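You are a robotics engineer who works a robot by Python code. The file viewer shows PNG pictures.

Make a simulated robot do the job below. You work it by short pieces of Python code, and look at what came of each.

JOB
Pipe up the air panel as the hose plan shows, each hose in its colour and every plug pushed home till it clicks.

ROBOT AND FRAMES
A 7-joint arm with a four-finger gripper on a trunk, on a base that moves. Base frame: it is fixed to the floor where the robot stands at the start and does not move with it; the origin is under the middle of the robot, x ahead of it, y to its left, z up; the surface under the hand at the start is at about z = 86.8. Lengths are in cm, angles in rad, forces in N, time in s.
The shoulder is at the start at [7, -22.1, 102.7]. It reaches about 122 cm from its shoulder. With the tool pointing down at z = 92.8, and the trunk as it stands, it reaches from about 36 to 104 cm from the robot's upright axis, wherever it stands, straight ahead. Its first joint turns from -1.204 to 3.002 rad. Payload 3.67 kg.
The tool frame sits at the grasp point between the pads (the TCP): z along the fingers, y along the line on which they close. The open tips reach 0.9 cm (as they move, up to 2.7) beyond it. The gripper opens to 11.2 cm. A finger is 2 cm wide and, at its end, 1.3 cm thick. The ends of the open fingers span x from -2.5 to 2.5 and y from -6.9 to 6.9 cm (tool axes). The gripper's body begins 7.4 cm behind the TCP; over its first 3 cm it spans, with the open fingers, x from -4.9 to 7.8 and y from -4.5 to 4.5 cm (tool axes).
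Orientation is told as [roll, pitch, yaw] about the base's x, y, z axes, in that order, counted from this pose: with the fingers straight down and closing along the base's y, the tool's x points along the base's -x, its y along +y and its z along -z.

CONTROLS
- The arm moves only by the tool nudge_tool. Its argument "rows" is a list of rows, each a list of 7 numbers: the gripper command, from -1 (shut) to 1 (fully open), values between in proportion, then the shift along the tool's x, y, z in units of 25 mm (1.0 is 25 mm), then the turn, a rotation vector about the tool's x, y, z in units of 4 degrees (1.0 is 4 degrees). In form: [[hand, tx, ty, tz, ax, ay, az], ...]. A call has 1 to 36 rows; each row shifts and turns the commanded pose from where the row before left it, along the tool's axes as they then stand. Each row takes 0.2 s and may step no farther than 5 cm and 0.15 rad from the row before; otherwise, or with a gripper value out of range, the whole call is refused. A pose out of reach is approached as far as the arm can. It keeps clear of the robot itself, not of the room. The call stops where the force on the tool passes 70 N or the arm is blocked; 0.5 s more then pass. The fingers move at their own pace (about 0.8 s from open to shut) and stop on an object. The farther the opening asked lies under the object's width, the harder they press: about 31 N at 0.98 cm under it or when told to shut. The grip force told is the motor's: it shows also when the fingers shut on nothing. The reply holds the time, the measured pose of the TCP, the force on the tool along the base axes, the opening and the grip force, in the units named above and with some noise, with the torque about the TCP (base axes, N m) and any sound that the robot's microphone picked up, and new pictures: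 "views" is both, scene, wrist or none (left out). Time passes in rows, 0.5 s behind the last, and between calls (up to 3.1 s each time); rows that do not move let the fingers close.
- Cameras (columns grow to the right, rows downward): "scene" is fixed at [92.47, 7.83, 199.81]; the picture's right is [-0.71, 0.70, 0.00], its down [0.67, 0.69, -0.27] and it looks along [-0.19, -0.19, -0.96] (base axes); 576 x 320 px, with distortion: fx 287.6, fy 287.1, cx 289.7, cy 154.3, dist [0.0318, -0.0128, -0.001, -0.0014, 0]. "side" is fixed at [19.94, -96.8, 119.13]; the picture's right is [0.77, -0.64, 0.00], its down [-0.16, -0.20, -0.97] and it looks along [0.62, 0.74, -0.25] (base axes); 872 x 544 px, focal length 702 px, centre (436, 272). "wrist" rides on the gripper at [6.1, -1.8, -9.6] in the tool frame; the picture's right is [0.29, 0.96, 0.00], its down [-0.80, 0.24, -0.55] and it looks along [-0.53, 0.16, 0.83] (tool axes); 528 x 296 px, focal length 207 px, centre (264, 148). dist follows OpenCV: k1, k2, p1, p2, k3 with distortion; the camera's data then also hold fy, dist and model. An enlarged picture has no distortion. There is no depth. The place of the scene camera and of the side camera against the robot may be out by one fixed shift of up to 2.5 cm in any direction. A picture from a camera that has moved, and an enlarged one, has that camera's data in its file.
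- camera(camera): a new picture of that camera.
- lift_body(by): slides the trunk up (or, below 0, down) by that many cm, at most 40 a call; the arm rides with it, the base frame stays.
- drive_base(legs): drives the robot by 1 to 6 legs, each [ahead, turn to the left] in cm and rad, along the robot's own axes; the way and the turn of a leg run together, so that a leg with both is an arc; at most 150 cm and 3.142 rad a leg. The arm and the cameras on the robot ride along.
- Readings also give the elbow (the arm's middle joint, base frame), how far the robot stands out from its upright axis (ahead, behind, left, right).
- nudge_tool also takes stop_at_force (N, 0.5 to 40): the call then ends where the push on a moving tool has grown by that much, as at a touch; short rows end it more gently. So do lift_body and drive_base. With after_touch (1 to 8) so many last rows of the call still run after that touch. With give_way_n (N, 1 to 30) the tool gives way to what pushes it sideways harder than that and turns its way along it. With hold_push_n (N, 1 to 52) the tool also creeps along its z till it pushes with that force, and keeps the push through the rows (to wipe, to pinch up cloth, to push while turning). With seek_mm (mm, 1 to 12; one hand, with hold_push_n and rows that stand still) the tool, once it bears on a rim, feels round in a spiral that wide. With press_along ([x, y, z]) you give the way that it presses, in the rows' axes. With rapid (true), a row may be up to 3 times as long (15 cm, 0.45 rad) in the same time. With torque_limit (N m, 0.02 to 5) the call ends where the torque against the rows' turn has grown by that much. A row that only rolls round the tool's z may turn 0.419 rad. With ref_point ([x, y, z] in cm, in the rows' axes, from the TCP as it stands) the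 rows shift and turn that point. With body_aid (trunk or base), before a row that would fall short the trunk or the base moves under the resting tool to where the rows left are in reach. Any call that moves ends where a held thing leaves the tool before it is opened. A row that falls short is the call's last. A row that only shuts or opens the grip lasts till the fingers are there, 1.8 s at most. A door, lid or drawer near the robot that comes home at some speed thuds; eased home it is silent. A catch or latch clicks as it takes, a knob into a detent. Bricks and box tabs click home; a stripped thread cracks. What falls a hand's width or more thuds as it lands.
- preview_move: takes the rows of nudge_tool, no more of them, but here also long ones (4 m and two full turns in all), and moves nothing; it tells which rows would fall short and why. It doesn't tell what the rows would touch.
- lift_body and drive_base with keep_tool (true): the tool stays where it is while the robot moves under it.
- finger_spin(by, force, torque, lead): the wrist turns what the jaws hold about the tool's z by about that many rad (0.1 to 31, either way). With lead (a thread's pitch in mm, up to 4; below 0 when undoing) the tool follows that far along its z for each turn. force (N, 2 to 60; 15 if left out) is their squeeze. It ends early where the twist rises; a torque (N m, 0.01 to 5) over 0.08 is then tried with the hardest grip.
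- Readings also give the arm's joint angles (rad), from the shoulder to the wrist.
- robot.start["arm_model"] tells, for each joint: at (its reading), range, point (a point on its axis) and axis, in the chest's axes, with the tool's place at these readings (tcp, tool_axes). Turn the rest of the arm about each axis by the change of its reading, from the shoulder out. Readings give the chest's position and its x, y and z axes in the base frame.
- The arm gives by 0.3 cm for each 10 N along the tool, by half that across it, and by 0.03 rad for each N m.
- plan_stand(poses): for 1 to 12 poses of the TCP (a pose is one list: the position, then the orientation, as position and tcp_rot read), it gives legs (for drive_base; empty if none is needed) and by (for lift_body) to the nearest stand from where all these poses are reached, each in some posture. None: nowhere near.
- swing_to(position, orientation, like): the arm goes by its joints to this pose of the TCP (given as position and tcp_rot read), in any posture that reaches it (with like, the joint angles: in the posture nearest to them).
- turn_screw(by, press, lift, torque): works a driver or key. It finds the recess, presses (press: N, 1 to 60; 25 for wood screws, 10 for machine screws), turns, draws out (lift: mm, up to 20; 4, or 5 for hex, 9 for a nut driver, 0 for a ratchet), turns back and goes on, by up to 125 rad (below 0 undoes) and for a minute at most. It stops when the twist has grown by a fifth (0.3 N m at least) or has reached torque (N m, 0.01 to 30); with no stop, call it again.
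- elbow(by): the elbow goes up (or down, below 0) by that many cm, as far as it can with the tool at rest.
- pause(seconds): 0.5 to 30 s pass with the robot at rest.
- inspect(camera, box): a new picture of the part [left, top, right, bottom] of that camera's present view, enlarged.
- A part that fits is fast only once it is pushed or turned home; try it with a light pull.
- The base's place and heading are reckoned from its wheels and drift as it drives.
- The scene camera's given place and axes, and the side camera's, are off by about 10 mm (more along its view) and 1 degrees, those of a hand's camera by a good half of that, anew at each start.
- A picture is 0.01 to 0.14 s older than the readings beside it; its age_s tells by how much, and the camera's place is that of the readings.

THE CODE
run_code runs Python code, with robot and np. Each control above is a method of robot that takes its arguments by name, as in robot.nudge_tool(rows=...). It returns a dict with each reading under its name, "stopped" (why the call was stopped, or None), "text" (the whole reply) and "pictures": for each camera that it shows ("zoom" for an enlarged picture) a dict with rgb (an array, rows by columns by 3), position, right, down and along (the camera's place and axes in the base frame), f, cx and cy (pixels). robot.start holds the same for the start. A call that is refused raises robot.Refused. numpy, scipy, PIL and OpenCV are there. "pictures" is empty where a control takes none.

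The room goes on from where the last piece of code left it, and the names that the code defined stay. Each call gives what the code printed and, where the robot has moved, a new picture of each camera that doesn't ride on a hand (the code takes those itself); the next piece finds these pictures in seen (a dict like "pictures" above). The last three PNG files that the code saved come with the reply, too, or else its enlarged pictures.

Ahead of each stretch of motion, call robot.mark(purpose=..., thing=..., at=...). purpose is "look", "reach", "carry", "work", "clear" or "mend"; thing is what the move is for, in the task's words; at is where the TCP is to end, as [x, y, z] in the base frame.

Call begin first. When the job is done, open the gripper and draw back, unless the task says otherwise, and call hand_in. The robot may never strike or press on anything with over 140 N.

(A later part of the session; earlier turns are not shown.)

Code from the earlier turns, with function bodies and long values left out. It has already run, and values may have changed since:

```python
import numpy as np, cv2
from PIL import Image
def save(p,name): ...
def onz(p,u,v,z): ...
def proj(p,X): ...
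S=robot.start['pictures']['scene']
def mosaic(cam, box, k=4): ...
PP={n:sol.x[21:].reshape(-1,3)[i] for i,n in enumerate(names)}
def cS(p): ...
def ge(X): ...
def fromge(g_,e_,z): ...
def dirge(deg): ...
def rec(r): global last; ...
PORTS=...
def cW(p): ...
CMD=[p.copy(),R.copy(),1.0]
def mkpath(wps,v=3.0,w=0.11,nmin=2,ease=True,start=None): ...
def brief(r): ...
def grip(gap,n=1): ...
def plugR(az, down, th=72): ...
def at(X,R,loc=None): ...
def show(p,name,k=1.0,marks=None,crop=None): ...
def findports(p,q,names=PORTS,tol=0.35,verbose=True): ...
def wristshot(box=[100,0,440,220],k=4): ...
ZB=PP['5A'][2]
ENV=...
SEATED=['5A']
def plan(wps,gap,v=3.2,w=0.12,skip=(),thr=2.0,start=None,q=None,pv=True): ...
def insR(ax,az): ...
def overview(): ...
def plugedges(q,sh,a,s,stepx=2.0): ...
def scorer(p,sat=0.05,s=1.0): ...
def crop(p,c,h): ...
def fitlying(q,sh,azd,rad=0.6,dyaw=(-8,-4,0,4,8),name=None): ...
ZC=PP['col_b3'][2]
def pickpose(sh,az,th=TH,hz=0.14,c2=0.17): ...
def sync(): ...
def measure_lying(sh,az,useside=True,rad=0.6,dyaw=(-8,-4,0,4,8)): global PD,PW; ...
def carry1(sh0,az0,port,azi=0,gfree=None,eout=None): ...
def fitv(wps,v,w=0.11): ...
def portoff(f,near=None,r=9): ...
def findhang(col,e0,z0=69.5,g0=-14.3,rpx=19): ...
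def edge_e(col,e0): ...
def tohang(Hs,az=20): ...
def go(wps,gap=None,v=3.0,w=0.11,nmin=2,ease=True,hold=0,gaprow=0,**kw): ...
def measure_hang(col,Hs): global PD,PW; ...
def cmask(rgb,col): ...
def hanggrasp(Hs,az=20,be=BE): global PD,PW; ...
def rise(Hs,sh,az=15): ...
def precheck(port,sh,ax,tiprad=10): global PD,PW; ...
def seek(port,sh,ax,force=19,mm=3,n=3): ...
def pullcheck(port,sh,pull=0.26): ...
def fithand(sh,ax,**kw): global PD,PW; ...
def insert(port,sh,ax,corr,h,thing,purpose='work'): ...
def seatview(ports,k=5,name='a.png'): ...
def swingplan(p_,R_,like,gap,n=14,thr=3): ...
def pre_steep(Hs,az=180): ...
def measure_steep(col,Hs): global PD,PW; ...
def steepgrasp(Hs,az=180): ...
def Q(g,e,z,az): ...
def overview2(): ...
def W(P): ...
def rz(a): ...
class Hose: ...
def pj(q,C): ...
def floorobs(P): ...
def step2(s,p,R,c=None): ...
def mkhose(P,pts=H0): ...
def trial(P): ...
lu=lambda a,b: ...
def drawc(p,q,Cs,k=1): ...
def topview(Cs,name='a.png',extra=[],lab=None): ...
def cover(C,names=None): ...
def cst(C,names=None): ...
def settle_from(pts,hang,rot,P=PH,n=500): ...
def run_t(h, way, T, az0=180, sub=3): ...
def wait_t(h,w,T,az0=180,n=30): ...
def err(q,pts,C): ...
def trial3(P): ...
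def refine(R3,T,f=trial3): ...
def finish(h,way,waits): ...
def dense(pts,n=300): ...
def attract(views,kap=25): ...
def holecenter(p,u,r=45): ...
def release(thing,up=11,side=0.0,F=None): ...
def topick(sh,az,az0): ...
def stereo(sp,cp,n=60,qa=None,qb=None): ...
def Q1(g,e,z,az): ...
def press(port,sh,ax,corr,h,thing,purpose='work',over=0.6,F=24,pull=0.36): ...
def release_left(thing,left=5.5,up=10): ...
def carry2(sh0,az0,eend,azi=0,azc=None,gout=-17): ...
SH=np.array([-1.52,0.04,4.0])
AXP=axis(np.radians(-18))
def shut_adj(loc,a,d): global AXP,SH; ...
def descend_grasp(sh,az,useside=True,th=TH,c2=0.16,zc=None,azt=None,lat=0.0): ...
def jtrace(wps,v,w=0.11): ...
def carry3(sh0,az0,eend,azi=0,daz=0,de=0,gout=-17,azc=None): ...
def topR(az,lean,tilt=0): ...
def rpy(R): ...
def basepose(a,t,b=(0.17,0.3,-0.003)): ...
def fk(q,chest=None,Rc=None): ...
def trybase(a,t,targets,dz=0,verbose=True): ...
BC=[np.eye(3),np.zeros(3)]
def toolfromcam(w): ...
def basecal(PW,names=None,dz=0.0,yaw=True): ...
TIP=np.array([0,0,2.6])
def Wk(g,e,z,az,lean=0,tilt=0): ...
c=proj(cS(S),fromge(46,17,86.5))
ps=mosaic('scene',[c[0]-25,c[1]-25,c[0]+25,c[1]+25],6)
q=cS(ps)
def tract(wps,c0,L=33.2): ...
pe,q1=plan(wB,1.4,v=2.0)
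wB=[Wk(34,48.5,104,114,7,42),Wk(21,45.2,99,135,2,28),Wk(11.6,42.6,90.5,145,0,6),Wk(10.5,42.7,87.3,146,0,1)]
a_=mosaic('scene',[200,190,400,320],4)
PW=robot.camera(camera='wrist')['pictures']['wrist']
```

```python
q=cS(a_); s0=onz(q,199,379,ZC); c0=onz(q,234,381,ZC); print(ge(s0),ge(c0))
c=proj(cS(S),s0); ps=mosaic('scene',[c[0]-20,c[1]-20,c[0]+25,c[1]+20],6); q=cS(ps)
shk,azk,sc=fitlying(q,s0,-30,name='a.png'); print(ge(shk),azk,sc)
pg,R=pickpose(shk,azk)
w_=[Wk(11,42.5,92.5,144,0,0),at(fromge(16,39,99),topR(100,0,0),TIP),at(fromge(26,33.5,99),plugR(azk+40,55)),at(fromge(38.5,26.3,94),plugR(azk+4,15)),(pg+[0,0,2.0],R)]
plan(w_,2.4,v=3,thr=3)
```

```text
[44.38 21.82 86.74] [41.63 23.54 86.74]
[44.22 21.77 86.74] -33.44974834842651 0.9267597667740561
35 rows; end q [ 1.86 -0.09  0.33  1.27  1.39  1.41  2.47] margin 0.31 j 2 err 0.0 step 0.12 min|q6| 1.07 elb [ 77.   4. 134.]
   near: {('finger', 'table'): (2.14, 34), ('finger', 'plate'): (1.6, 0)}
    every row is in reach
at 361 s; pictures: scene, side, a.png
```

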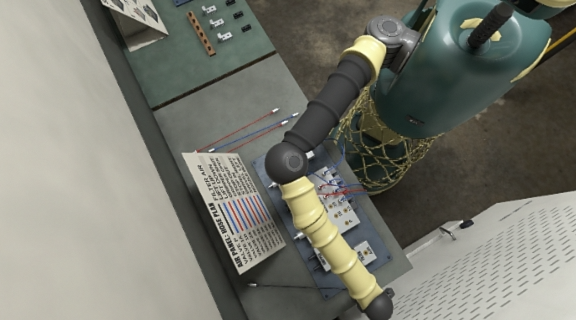

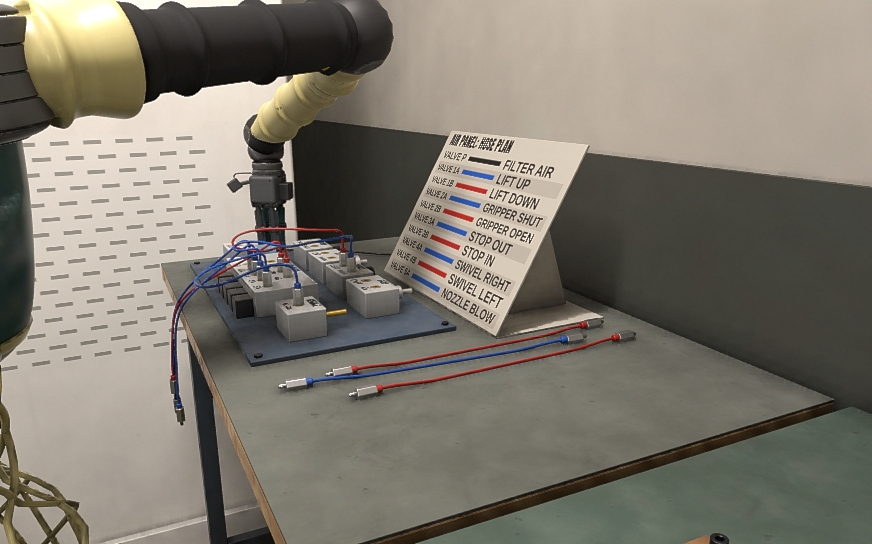

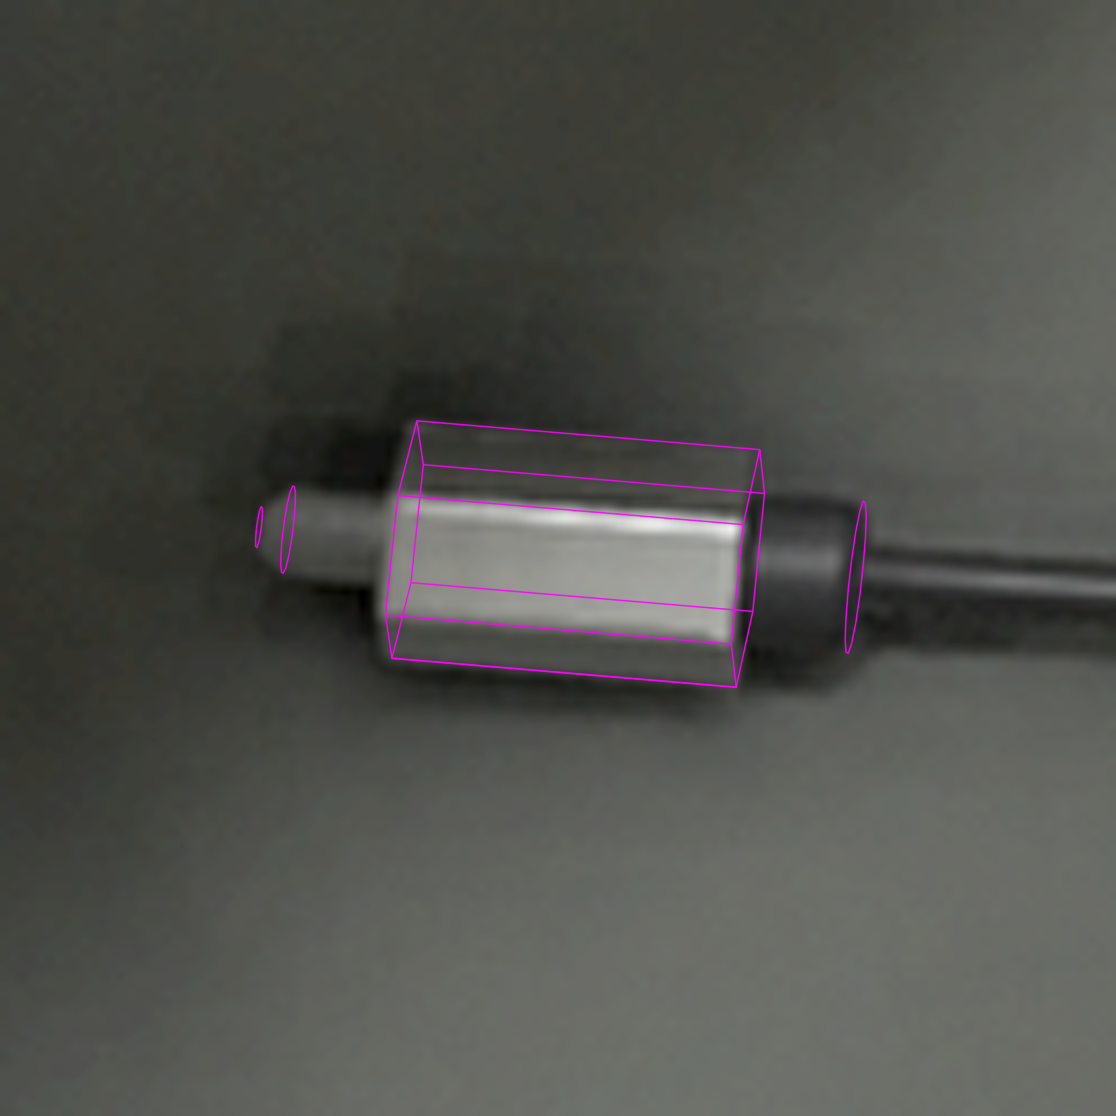

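```python
robot.mark(purpose='clear',thing='black hose',at=w_[0][0].tolist())
grip(2.4)
robot.mark(purpose='reach',thing='black hose plug',at=pg.tolist())
r=go(w_,gap=2.4,v=fitv(w_,3.0,0.12),w=0.12)
c=proj(cS(S),shk); ps=mosaic('scene',[200,200,400,320],4); save(ps,'b.png')
shw,azw,sc=measure_lying(shk,azk,useside=False,rad=1.0,dyaw=(-6,-3,0,3,6)); save(PW,'c.png')
```

```text
{'stopped': None, 'time_s': 361.4, 'ft_force': [-0.2, -0.1, 0.0], 'wrist_torque': [-0.01, -0.01, -0.02], 'finger_gap': 2.35, 'gripper_force': 0.1, 'joint angles': [1.719, 0.178, 1.148, 1.45, 1.787, 1.183, -0.81], 'elbow': [81.51, -7.1, 128.39]}
    mean force: [0.3, 0.16, 0.08] | joints allow a turn about the tool's z of: [4.363, -2.094]
{'stopped': None, 'ft_force': [-0.4, -0.3, 0.0], 'finger_gap': 2.35, 'joint angles': [1.868, -0.101, 0.316, 1.267, 1.4, 1.388, 2.478]} 
    rows 35 at [41.41 23.75 91.29] err [ 0.07  0.09 -0.09] [0.005, -0.001, 0.003]
plug [44.23 21.72 86.74] -33.0 score 0.91
at 369 s; pictures: scene, side, b.png, a.png, c.png
```

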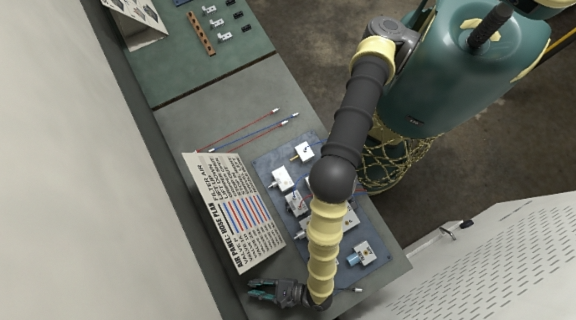

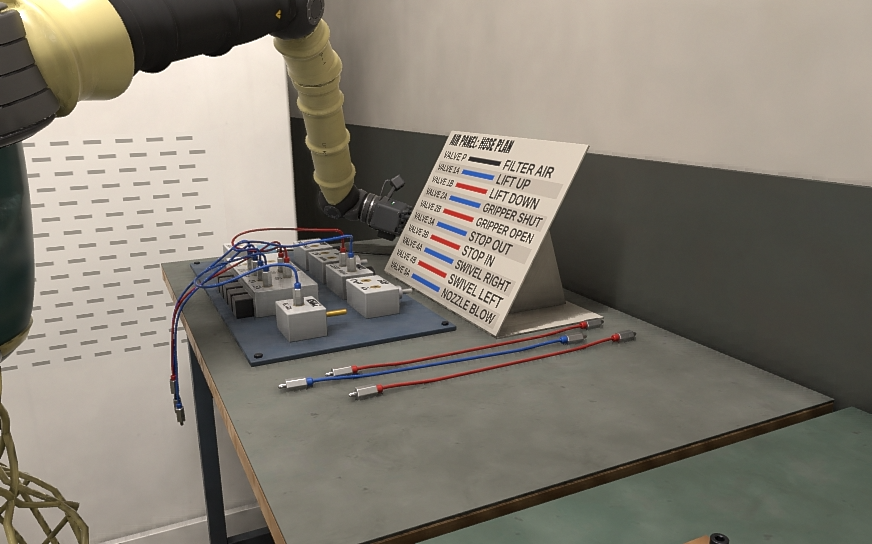

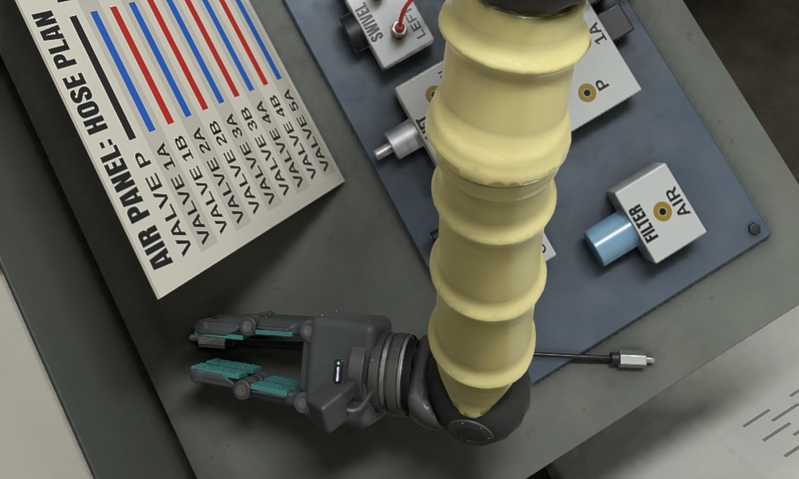

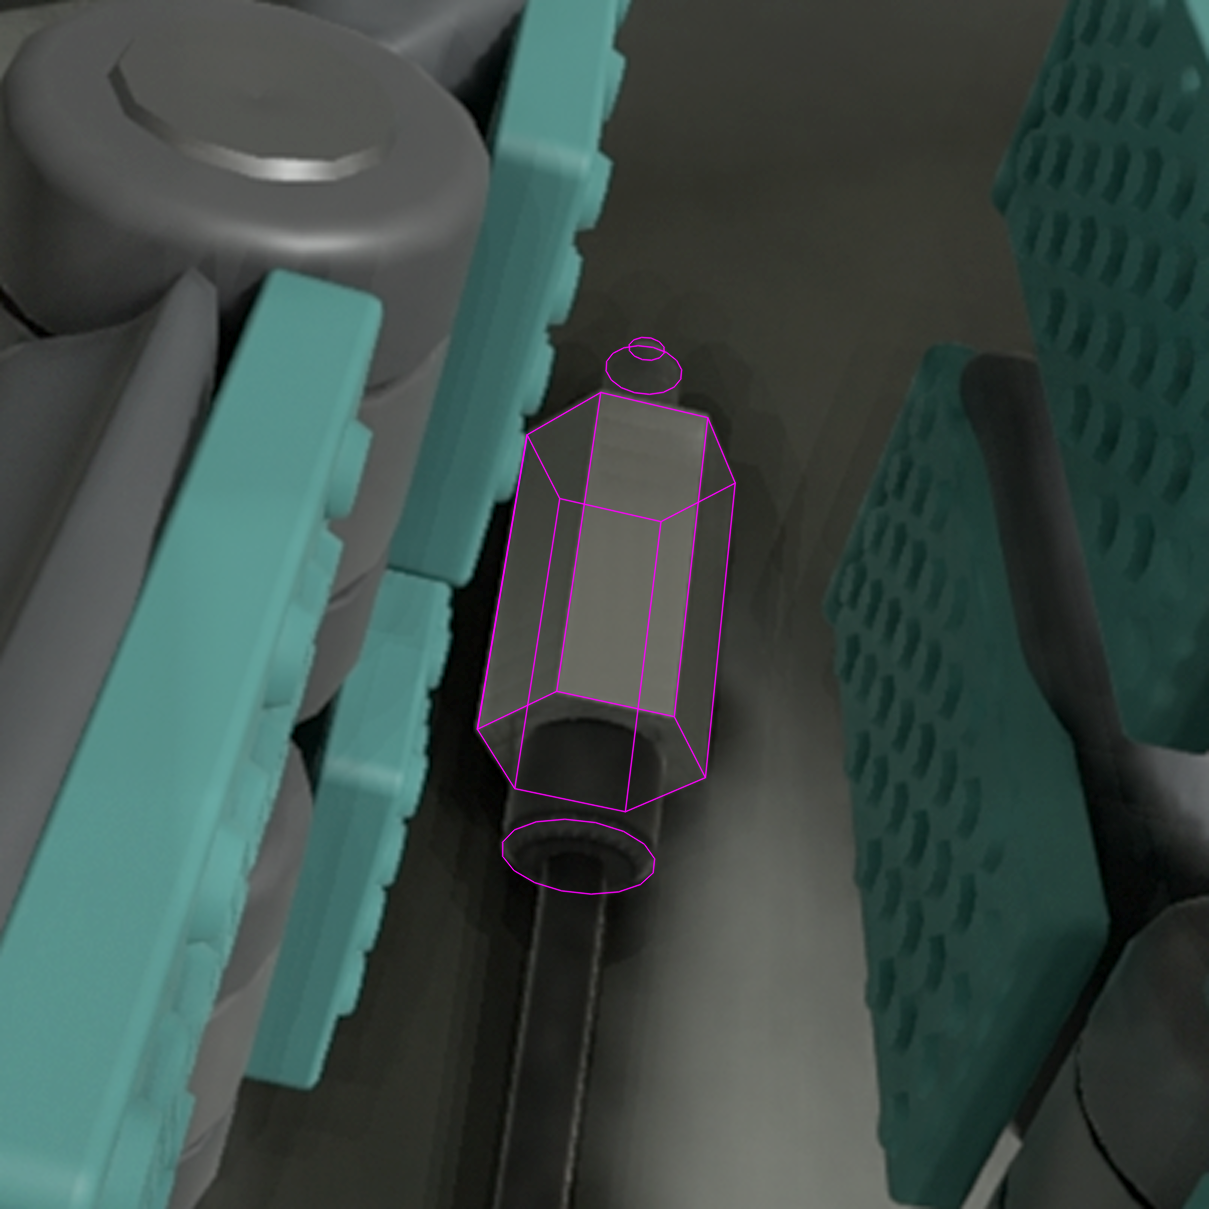

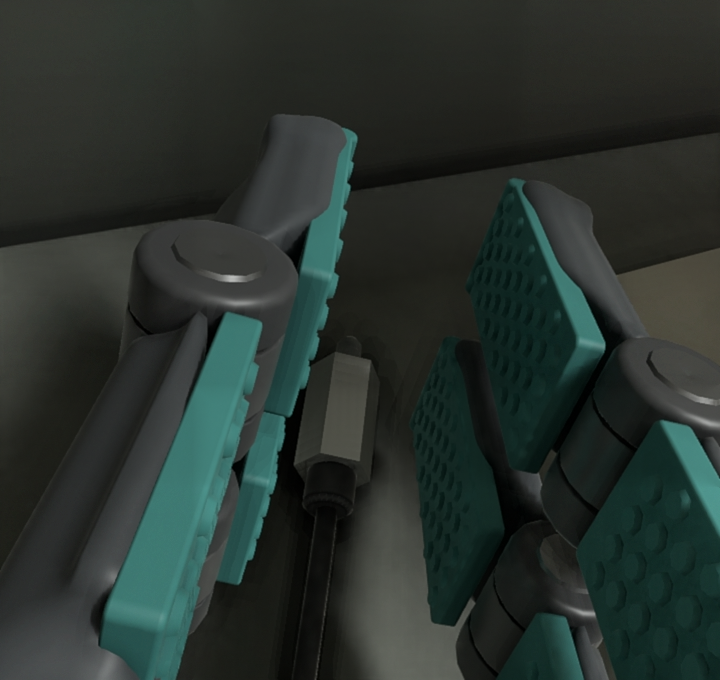

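```python
q=cW(PW); u=proj(q,shw)
for dz in(-0.45,-0.3,-0.15,0,0.15,0.3,0.45):
    s_,a2,sc=fitlying(q,onz(q,*u,ZC+dz),azw,rad=0.15,dyaw=(0,)); print(dz,ge(s_),round(a2,1),round(sc,3))
```

```text
-0.45 [44.55 21.42 86.29] -33.3 0.739
-0.3 [44.38 21.56 86.44] -33.3 0.812
-0.15 [44.31 21.64 86.59] -33.0 0.884
0 [44.23 21.72 86.74] -33.0 0.91
0.15 [44.16 21.8  86.89] -32.8 0.923
0.3 [44.09 21.87 87.04] -33.1 0.92
0.45 [44.03 21.95 87.19] -33.0 0.924
at 369 s; pictures: none, as the robot has not moved
```

```python
shw,azw,sc=fitlying(q,onz(q,*u,ZC+0.15),azw,rad=0.15,dyaw=(0,))
ok=descend_grasp(shw,azw,useside=False); print(ok,SH,AXP)
```

```text
{'stopped': None, 'ft_force': [1.0, 0.0, 0.1], 'finger_gap': 2.35, 'joint angles': [1.843, -0.106, 0.307, 1.258, 1.386, 1.388, 2.487]} 
    rows 5 at [41.17 23.65 89.61] err [-0.13  0.04  0.01] [-0.006, -0.001, -0.001]
plug [44.02 21.86 86.89] -33.2 score 0.88
shoulder in tool [-1.56 -0.05  4.04] C2 clear 0.14 axis over C1 0.46
{'stopped': None, 'time_s': 371.3, 'ft_force': [-0.2, -0.1, 0.4], 'wrist_torque': [-0.05, 0.01, -0.02], 'finger_gap': 1.5, 'gripper_force': 30.5, 'joint angles': [1.843, -0.106, 0.307, 1.258, 1.386, 1.388, 2.485], 'elbow': [76.71, 4.92, 132.64]}
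    mean force: [-0.06, 0.38, -0.01] | joints allow a turn about the tool's z of: [0.524, -5.411]
True [-1.56  0.04  4.12] [0.32 0.   0.95]
at 371 s; pictures: scene, side, a.png, c.png
```

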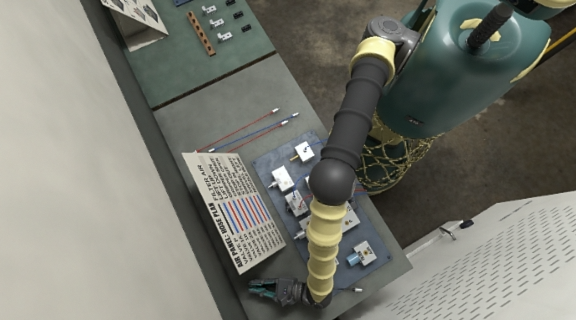

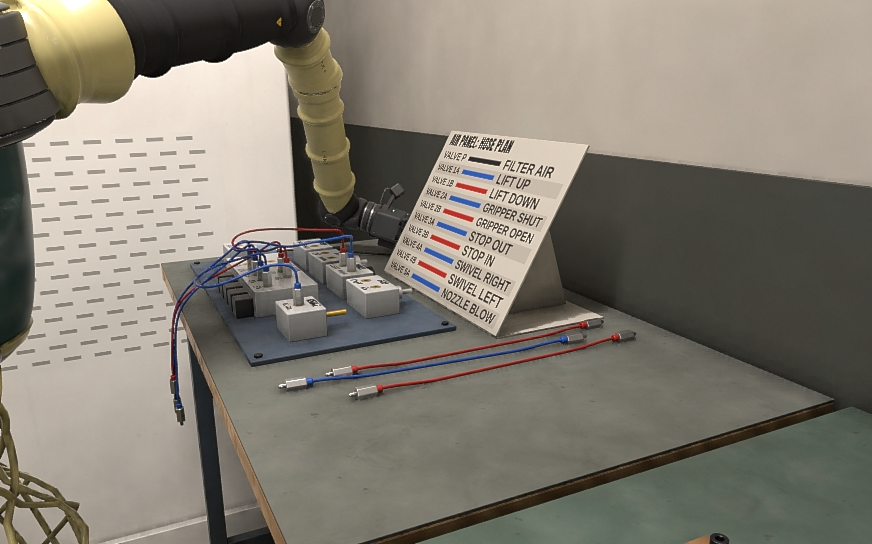

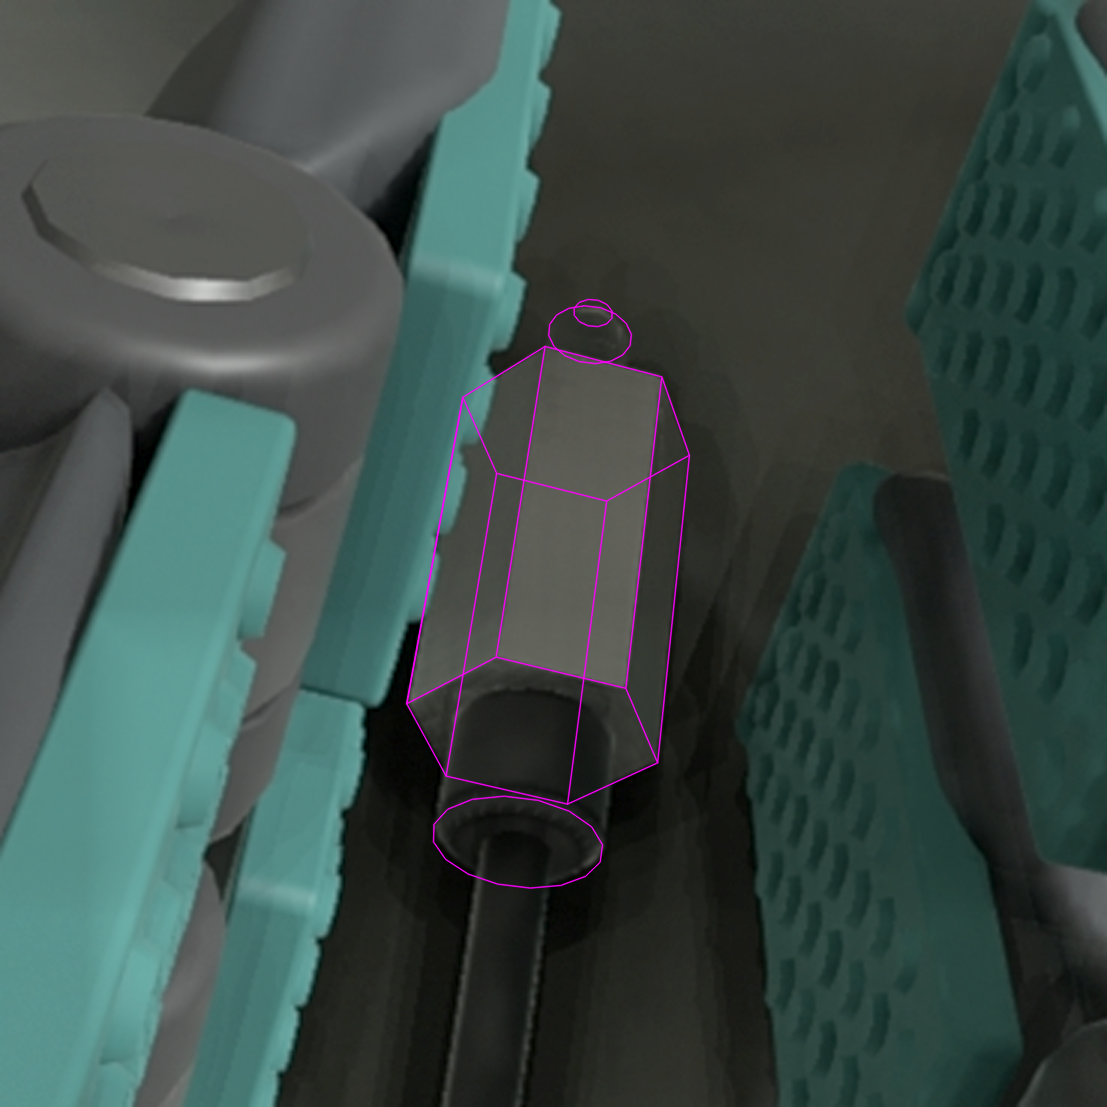

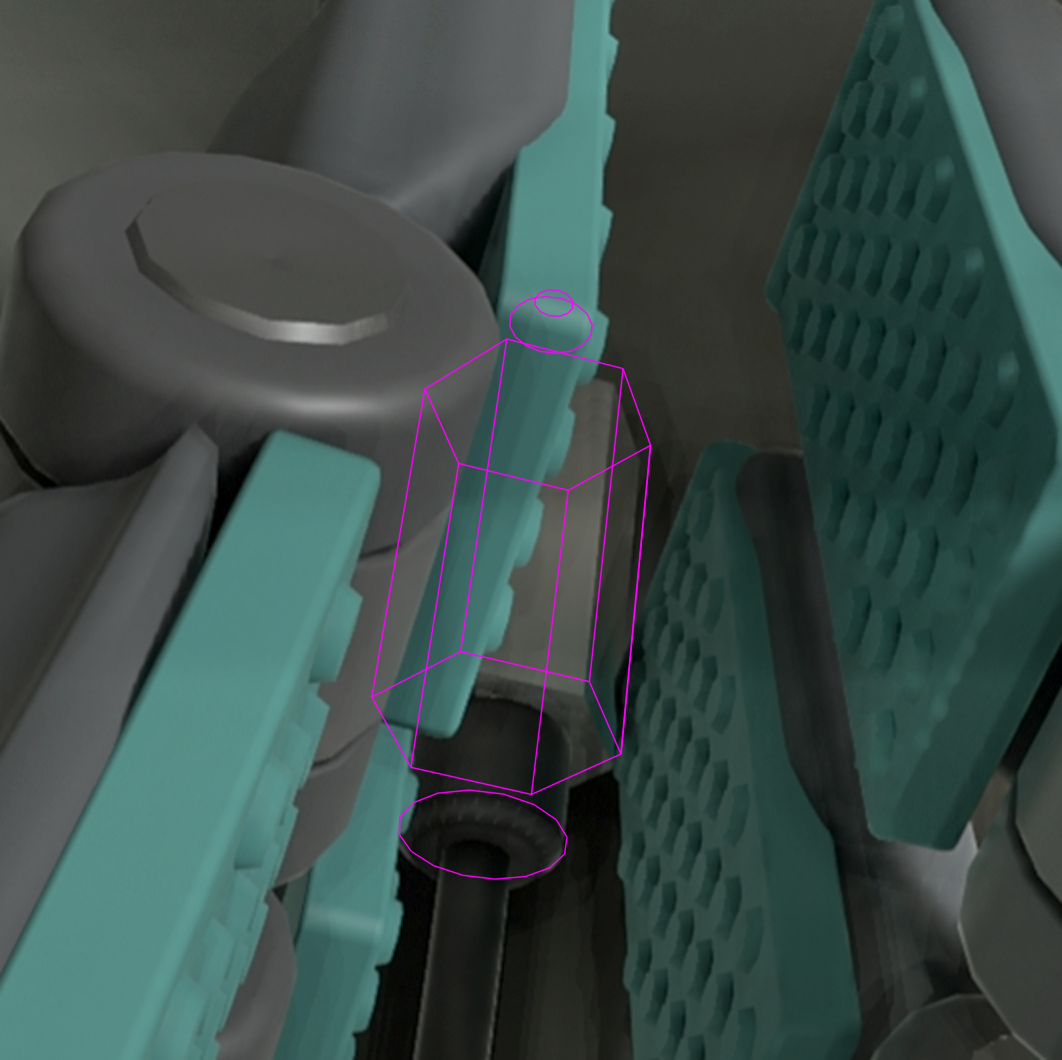

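```python
print(BC, PP['5A'], last['robot x, y, heading'] if 'robot x, y, heading' in last else [k for k in last])
s=ge(shw); a=np.array([np.cos(np.radians(azw)),np.sin(np.radians(azw))]); fr=s[:2]-39.5*a; print(fr)
def Pq(xy,z,az,dn): return at(fromge(xy[0],xy[1],z),plugR(az,dn))
wc=[Pq(s[:2]-.5*a,90,azw,0),Pq(s[:2]-9*a,106,azw,25),Pq(s[:2]-21*a,117.5,azw+3,48),Pq(fr+6*a,121.5,-22,64),Pq((-3,44),121,-5,77),Pq((-13,45.5),116,10,86),Pq((-14.5,45),111,17,90)]
pe,q1=plan(wc,1.5,v=3.2,thr=4)
qs,me=jtrace(wc,3.2); print(qs[::3])
# where the drive back takes it
b=np.array([17.2,2.46]); Xn=BC[0].T@(pe[0]+pe[1]@SH-BC[1]); loc=rz(-np.degrees(0.301))@(Xn-np.r_[b,0]); print(ge(loc))
```

```text
[array([[1., 0., 0.],
       [0., 1., 0.],
       [0., 0., 1.]]), array([-0.15,  0.21,  0.  ])] [67.07 -0.72 91.05] [17.18, 2.45, 0.301]
[10.96 43.19]
29 rows; end q [2.01 0.02 1.3  1.51 2.36 1.36 1.55] margin 0.3 j 2 err 0.0 step 0.06 min|q6| 1.34 elb [ 75.  -0. 144.]
   near: {('finger', 'table'): (1.43, 0), ('knuckle', 'table'): (2.62, 0), ('box', 'table'): (2.69, 0)}
    every row is in reach
[[ 1.86 -0.11  0.32  1.27  1.39  1.39  2.48]
 [ 2.01 -0.05  0.42  1.37  1.48  1.35  2.38]
 [ 2.15  0.04  0.56  1.41  1.64  1.34  2.23]
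 [ 2.23  0.11  0.7   1.4   1.82  1.37  2.07]
 [ 2.26  0.15  0.85  1.36  2.    1.42  1.97]
 [ 2.25  0.15  1.    1.32  2.15  1.45  1.88]
 [ 2.23  0.13  1.1   1.37  2.24  1.44  1.84]
 [ 2.22  0.11  1.19  1.45  2.31  1.4   1.82]
 [ 2.15  0.06  1.28  1.48  2.36  1.38  1.72]
 [ 2.03  0.03  1.3   1.51  2.36  1.36  1.58]]
[-16.    25.52 111.  ]
at 371 s; pictures: scene, side
```

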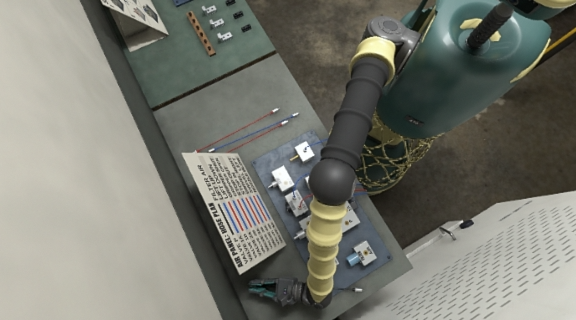

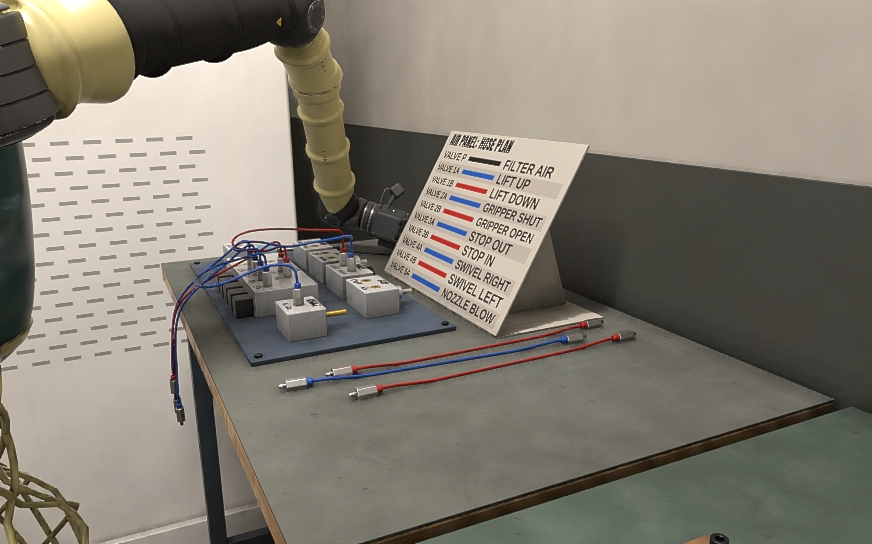

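```python
wc[-1]=Pq((-14.3,45),108,17,90); wc[-2]=Pq((-12.5,45.5),115,10,86)
robot.mark(purpose='carry',thing='black hose to VALVE P',at=wc[-1][0].tolist())
r=go(wc,v=3.0)
a_=mosaic('side',[100,60,400,420],4); save(a_,'a.png')
b_=mosaic('scene',[300,170,480,320],4); save(b_,'b.png')
```

```text
{'stopped': None, 'ft_force': [0.2, -1.1, -0.4], 'finger_gap': 1.5, 'joint angles': [1.991, 0.019, 1.271, 1.513, 2.344, 1.33, 1.545]} 
    rows 31 at [-11.77  46.14 111.43] err [-0.02  0.31 -0.01] [-0.005, 0.0, -0.001]
at 382 s; pictures: scene, side, a.png, b.png
```

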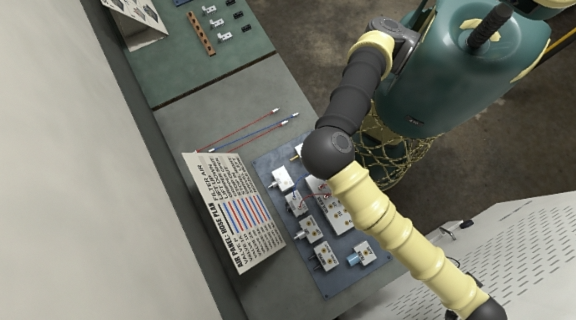

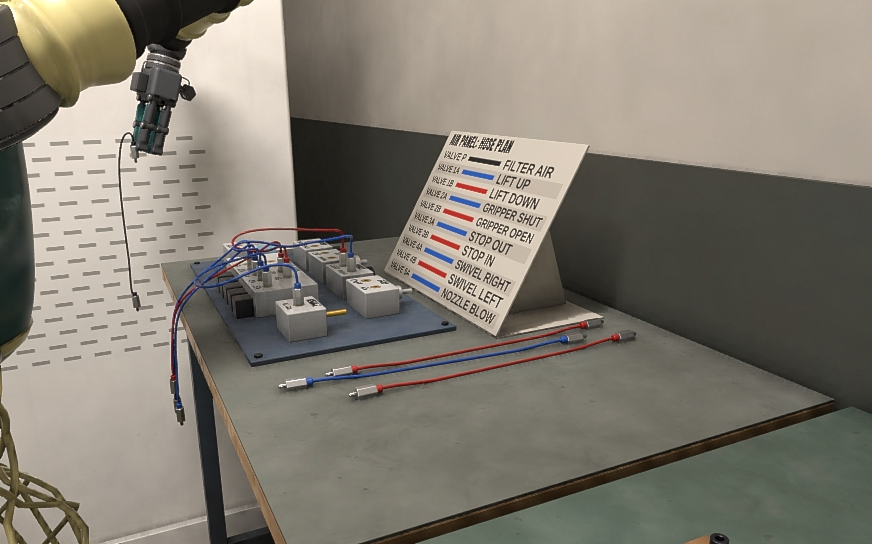

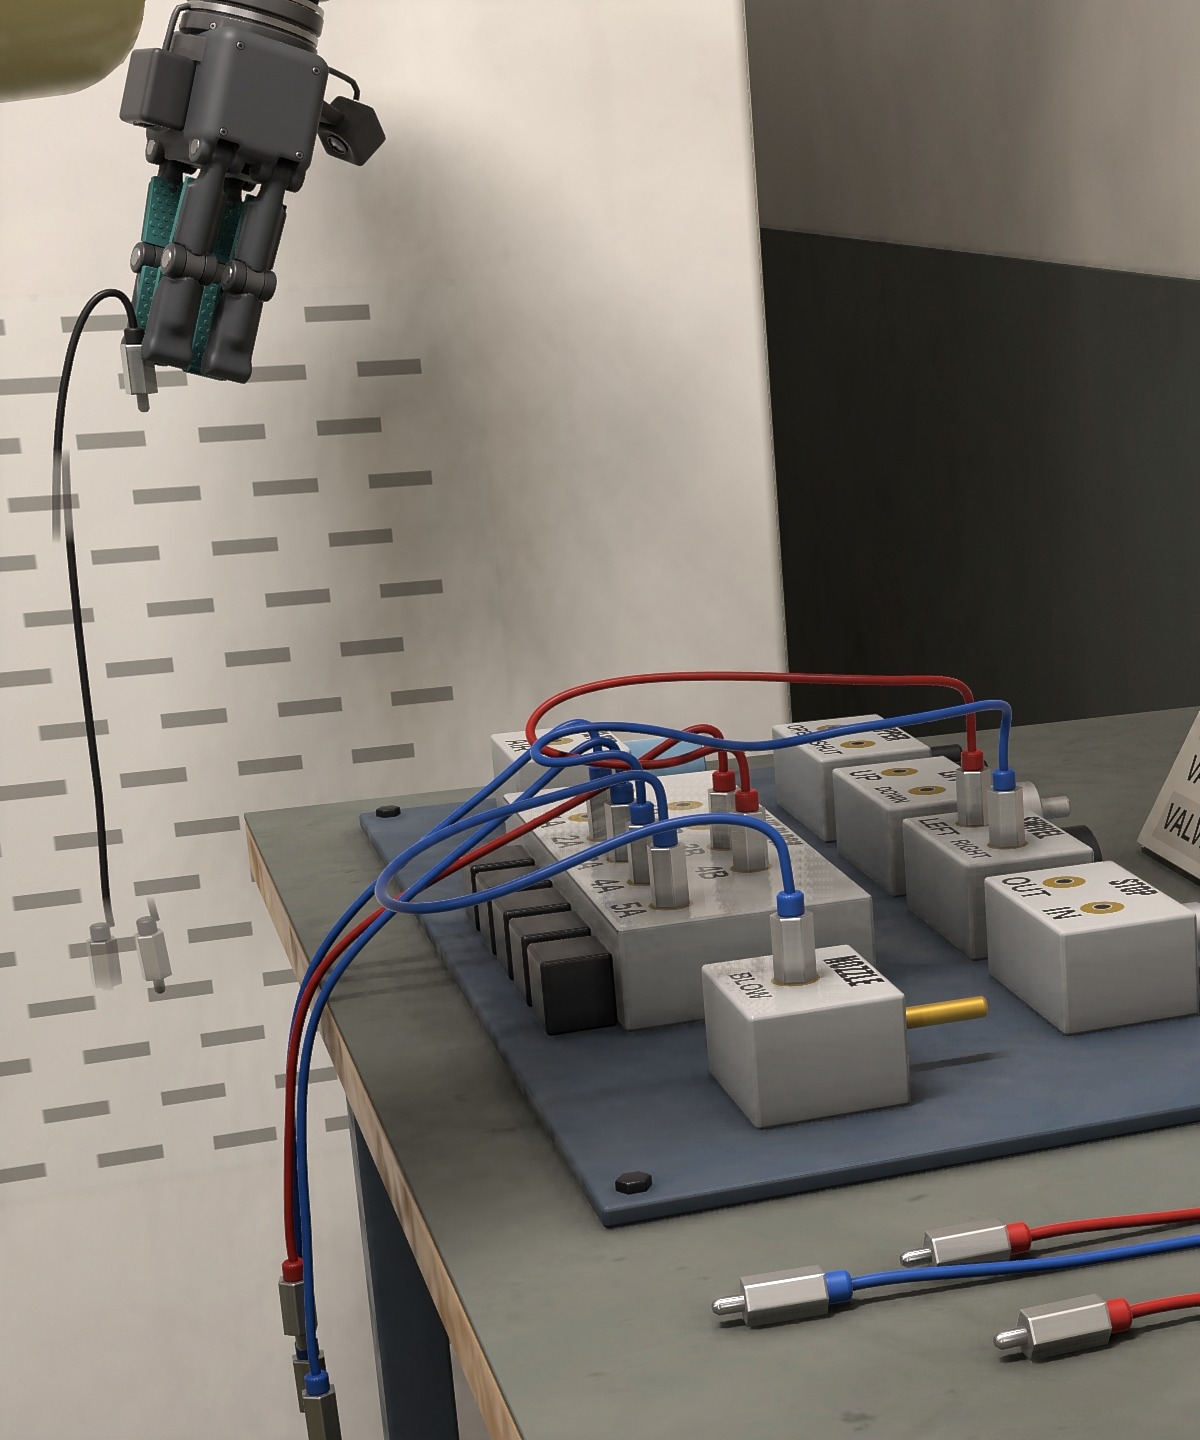

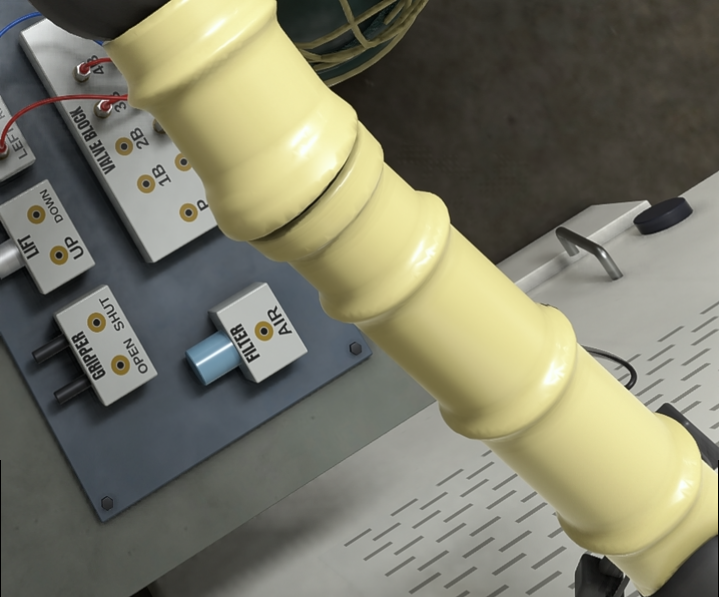

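```python
robot.mark(purpose='carry',thing='black hose to VALVE P',at=fromge(-13.3,26,111.4).tolist())
r=rec(robot.drive_base(legs=[[-17,-0.3]])); brief(r); print(r['robot x, y, heading'] if 'robot x, y, heading' in r else r['text'])
BC[0],BC[1]=np.eye(3),np.zeros(3)
sync(); print(ge(CMD[0]+CMD[1]@SH))
SH1,AX1=fithand(SH,AXP)
```

```text
{'stopped': None, 'time_s': 383.4, 'ft_force': [0.5, 0.0, -0.8], 'wrist_torque': [-0.02, 0.03, 0.01], 'finger_gap': 1.5, 'gripper_force': 31.0, 'joint angles': [1.991, 0.019, 1.272, 1.513, 2.344, 1.332, 1.546], 'elbow': [55.25, -19.5, 142.51]}
[0.22, 0.4, 0.007]
[-15.92  25.95 108.06]
in hand [-1.79  0.02  4.2 ] angle -17.8 screw [13.5  2. ] [0.81 0.99 0.78] cost 0.77
at 385 s; pictures: scene, side, c.png
```

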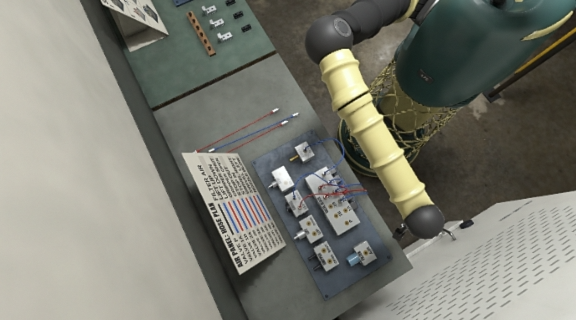

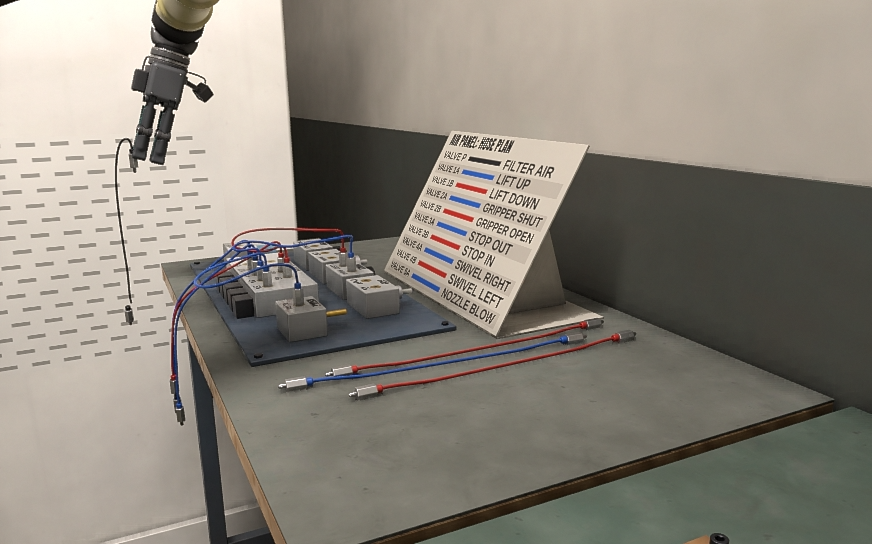

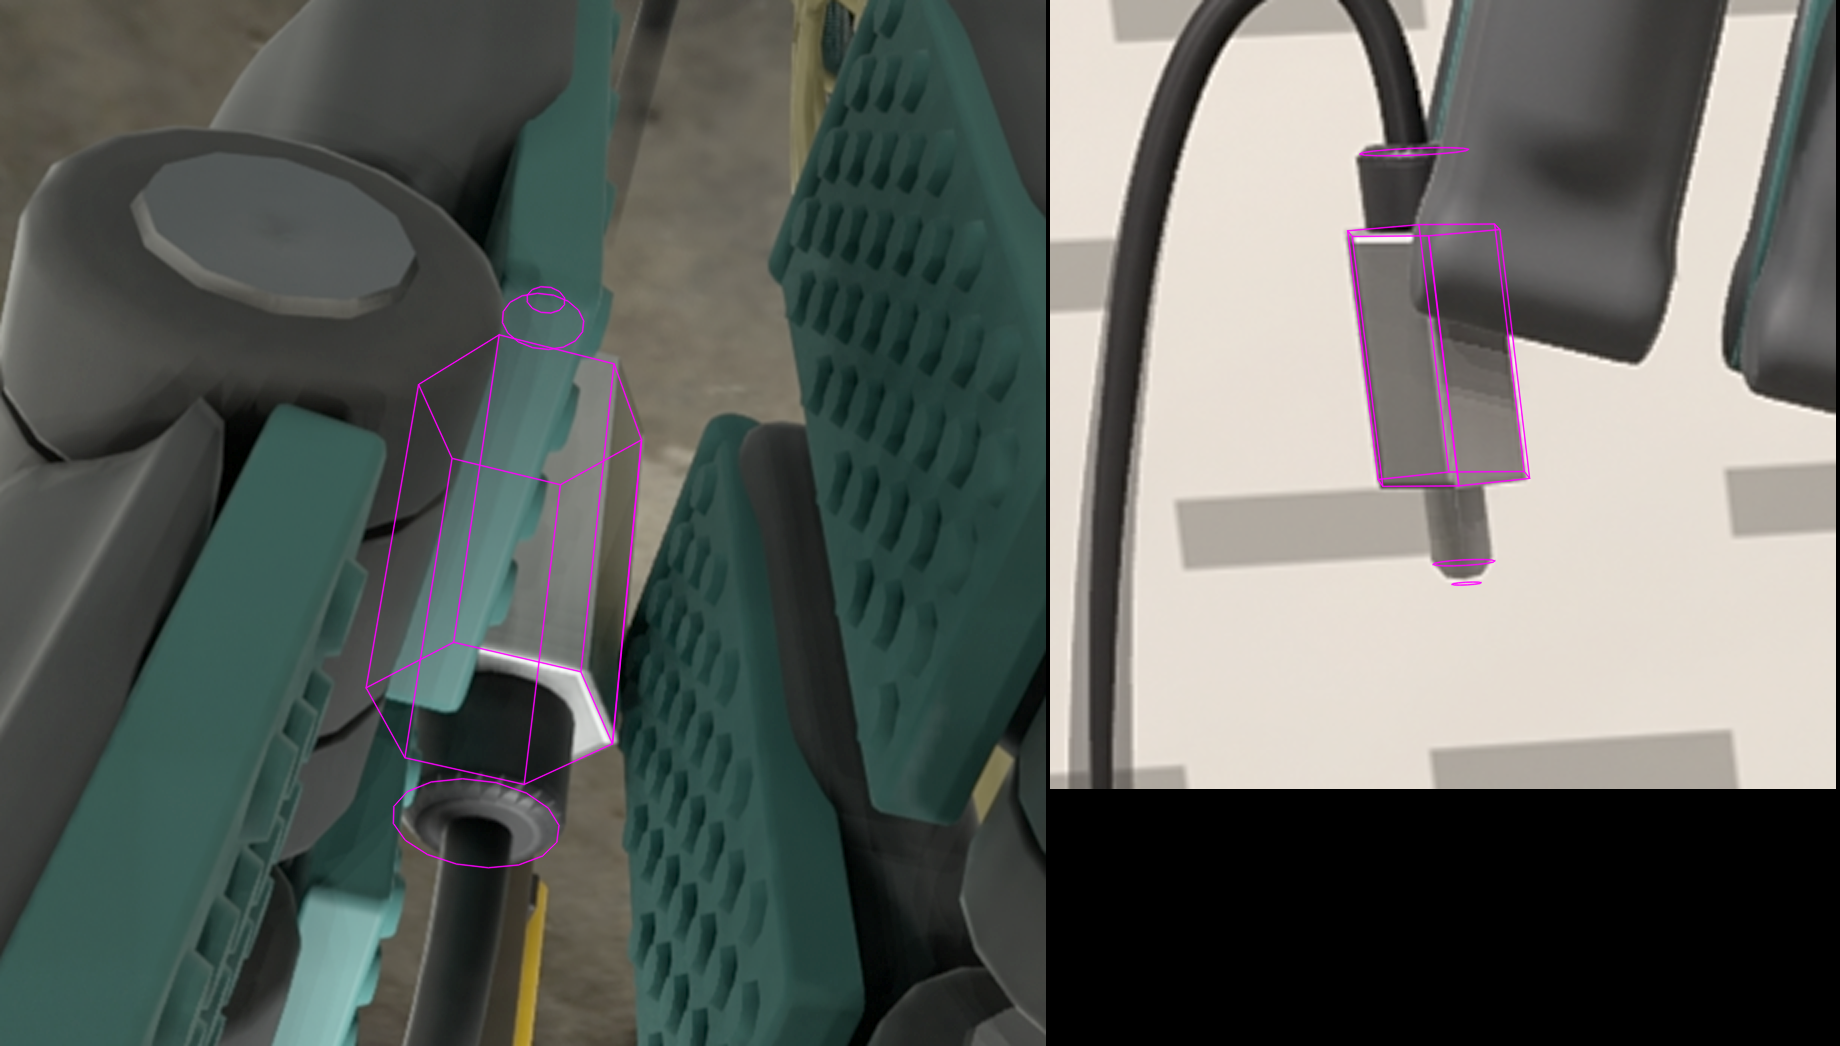

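```python
az=0
wi=[Q1(-8,24.5,102.5,az),Q1(-0.5,22,96.6,az),at(PP['P']+[-.15,0.1,2.2],insR(AX1,az),SH1)]
plan(wi,1.5,v=2.2,thr=2.5)
robot.mark(purpose='carry',thing='black hose to VALVE P',at=wi[-1][0].tolist())
r=go(wi,v=2.0)
PW=wristshot([60,0,470,230],4); q=cW(PW); show(PW,'b.png',0.7,[(proj(q,PP[n]),) for n in PORTS])
f=findports(PW,q,[n for n in PORTS if n not in SEATED],verbose=False); print({n:(onz(q,*c,ZB)-PP[n])[:2].round(2).tolist() for n,c in f.items()})
```

```text
14 rows; end q [1.78 0.09 1.14 1.27 2.22 1.34 1.25] margin 0.42 j 2 err 0.0 step 0.03 min|q6| 1.33 elb [ 59. -23. 132.]
   near: {('finger', 'vb'): (2.36, 13)}
    every row is in reach
{'stopped': None, 'ft_force': [0.5, 0.0, -0.9], 'finger_gap': 1.5, 'joint angles': [1.784, 0.082, 1.136, 1.258, 2.22, 1.342, 1.239]} 
    rows 15 at [ 5.05 20.09 96.72] err [ 0.1  -0.2   0.01] [-0.003, -0.003, 0.004]
{'2B': [-0.06, 0.09], 'AIR': [-0.07, 0.04]}
at 393 s; pictures: scene, side, b.png
```

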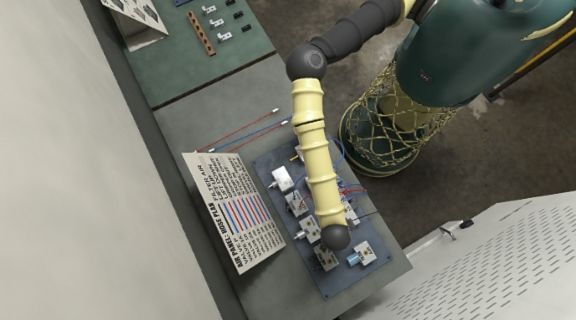

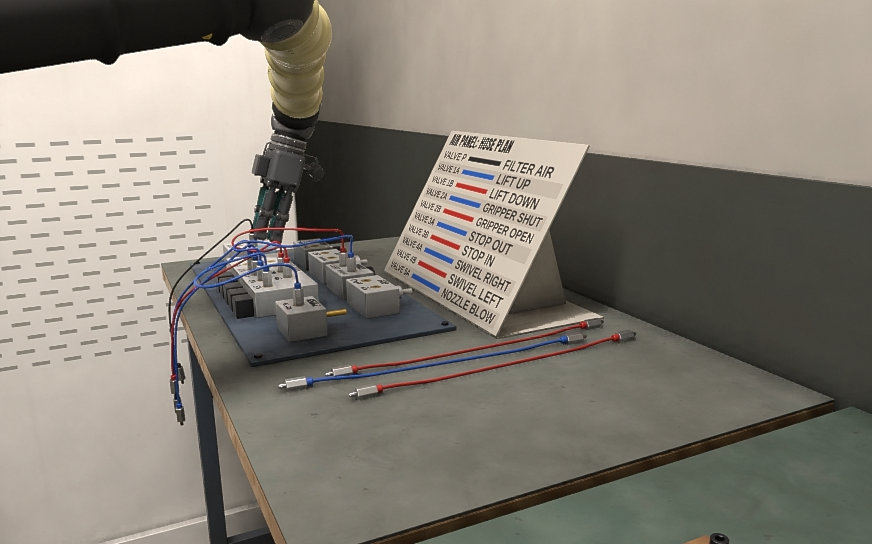

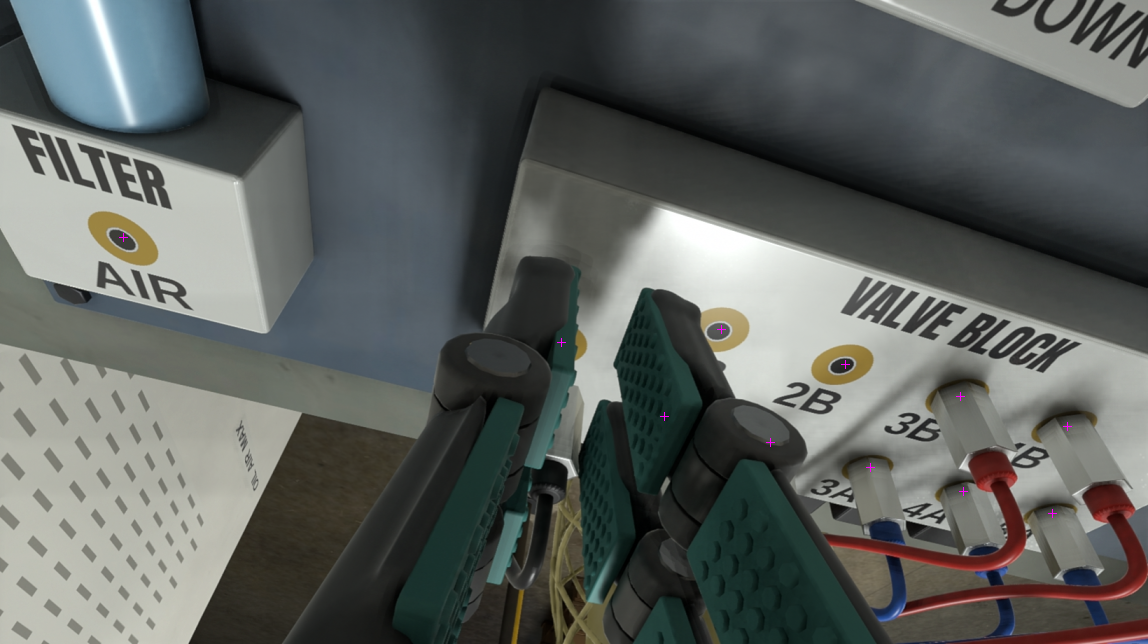

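```python
corr,hh,cw=precheck('P',SH1,AX1)
```

```text
ports seen {'2B': [-0.1, 0.05], 'AIR': [-0.1, 0.05]}
wrist: tip-port [ 0.06 -0.17] tilt [ 0.2  -0.19] screw [ 4.5 -0.5] 0.77
side: lateral 0.37 (wrist says 0.12 ) n [ 0.91 -0.42] shoulder height 1.91 (arm says 2.25 ) score 0.69
correction [-0.19  0.23]
at 395 s; pictures: b.png, a.png
```

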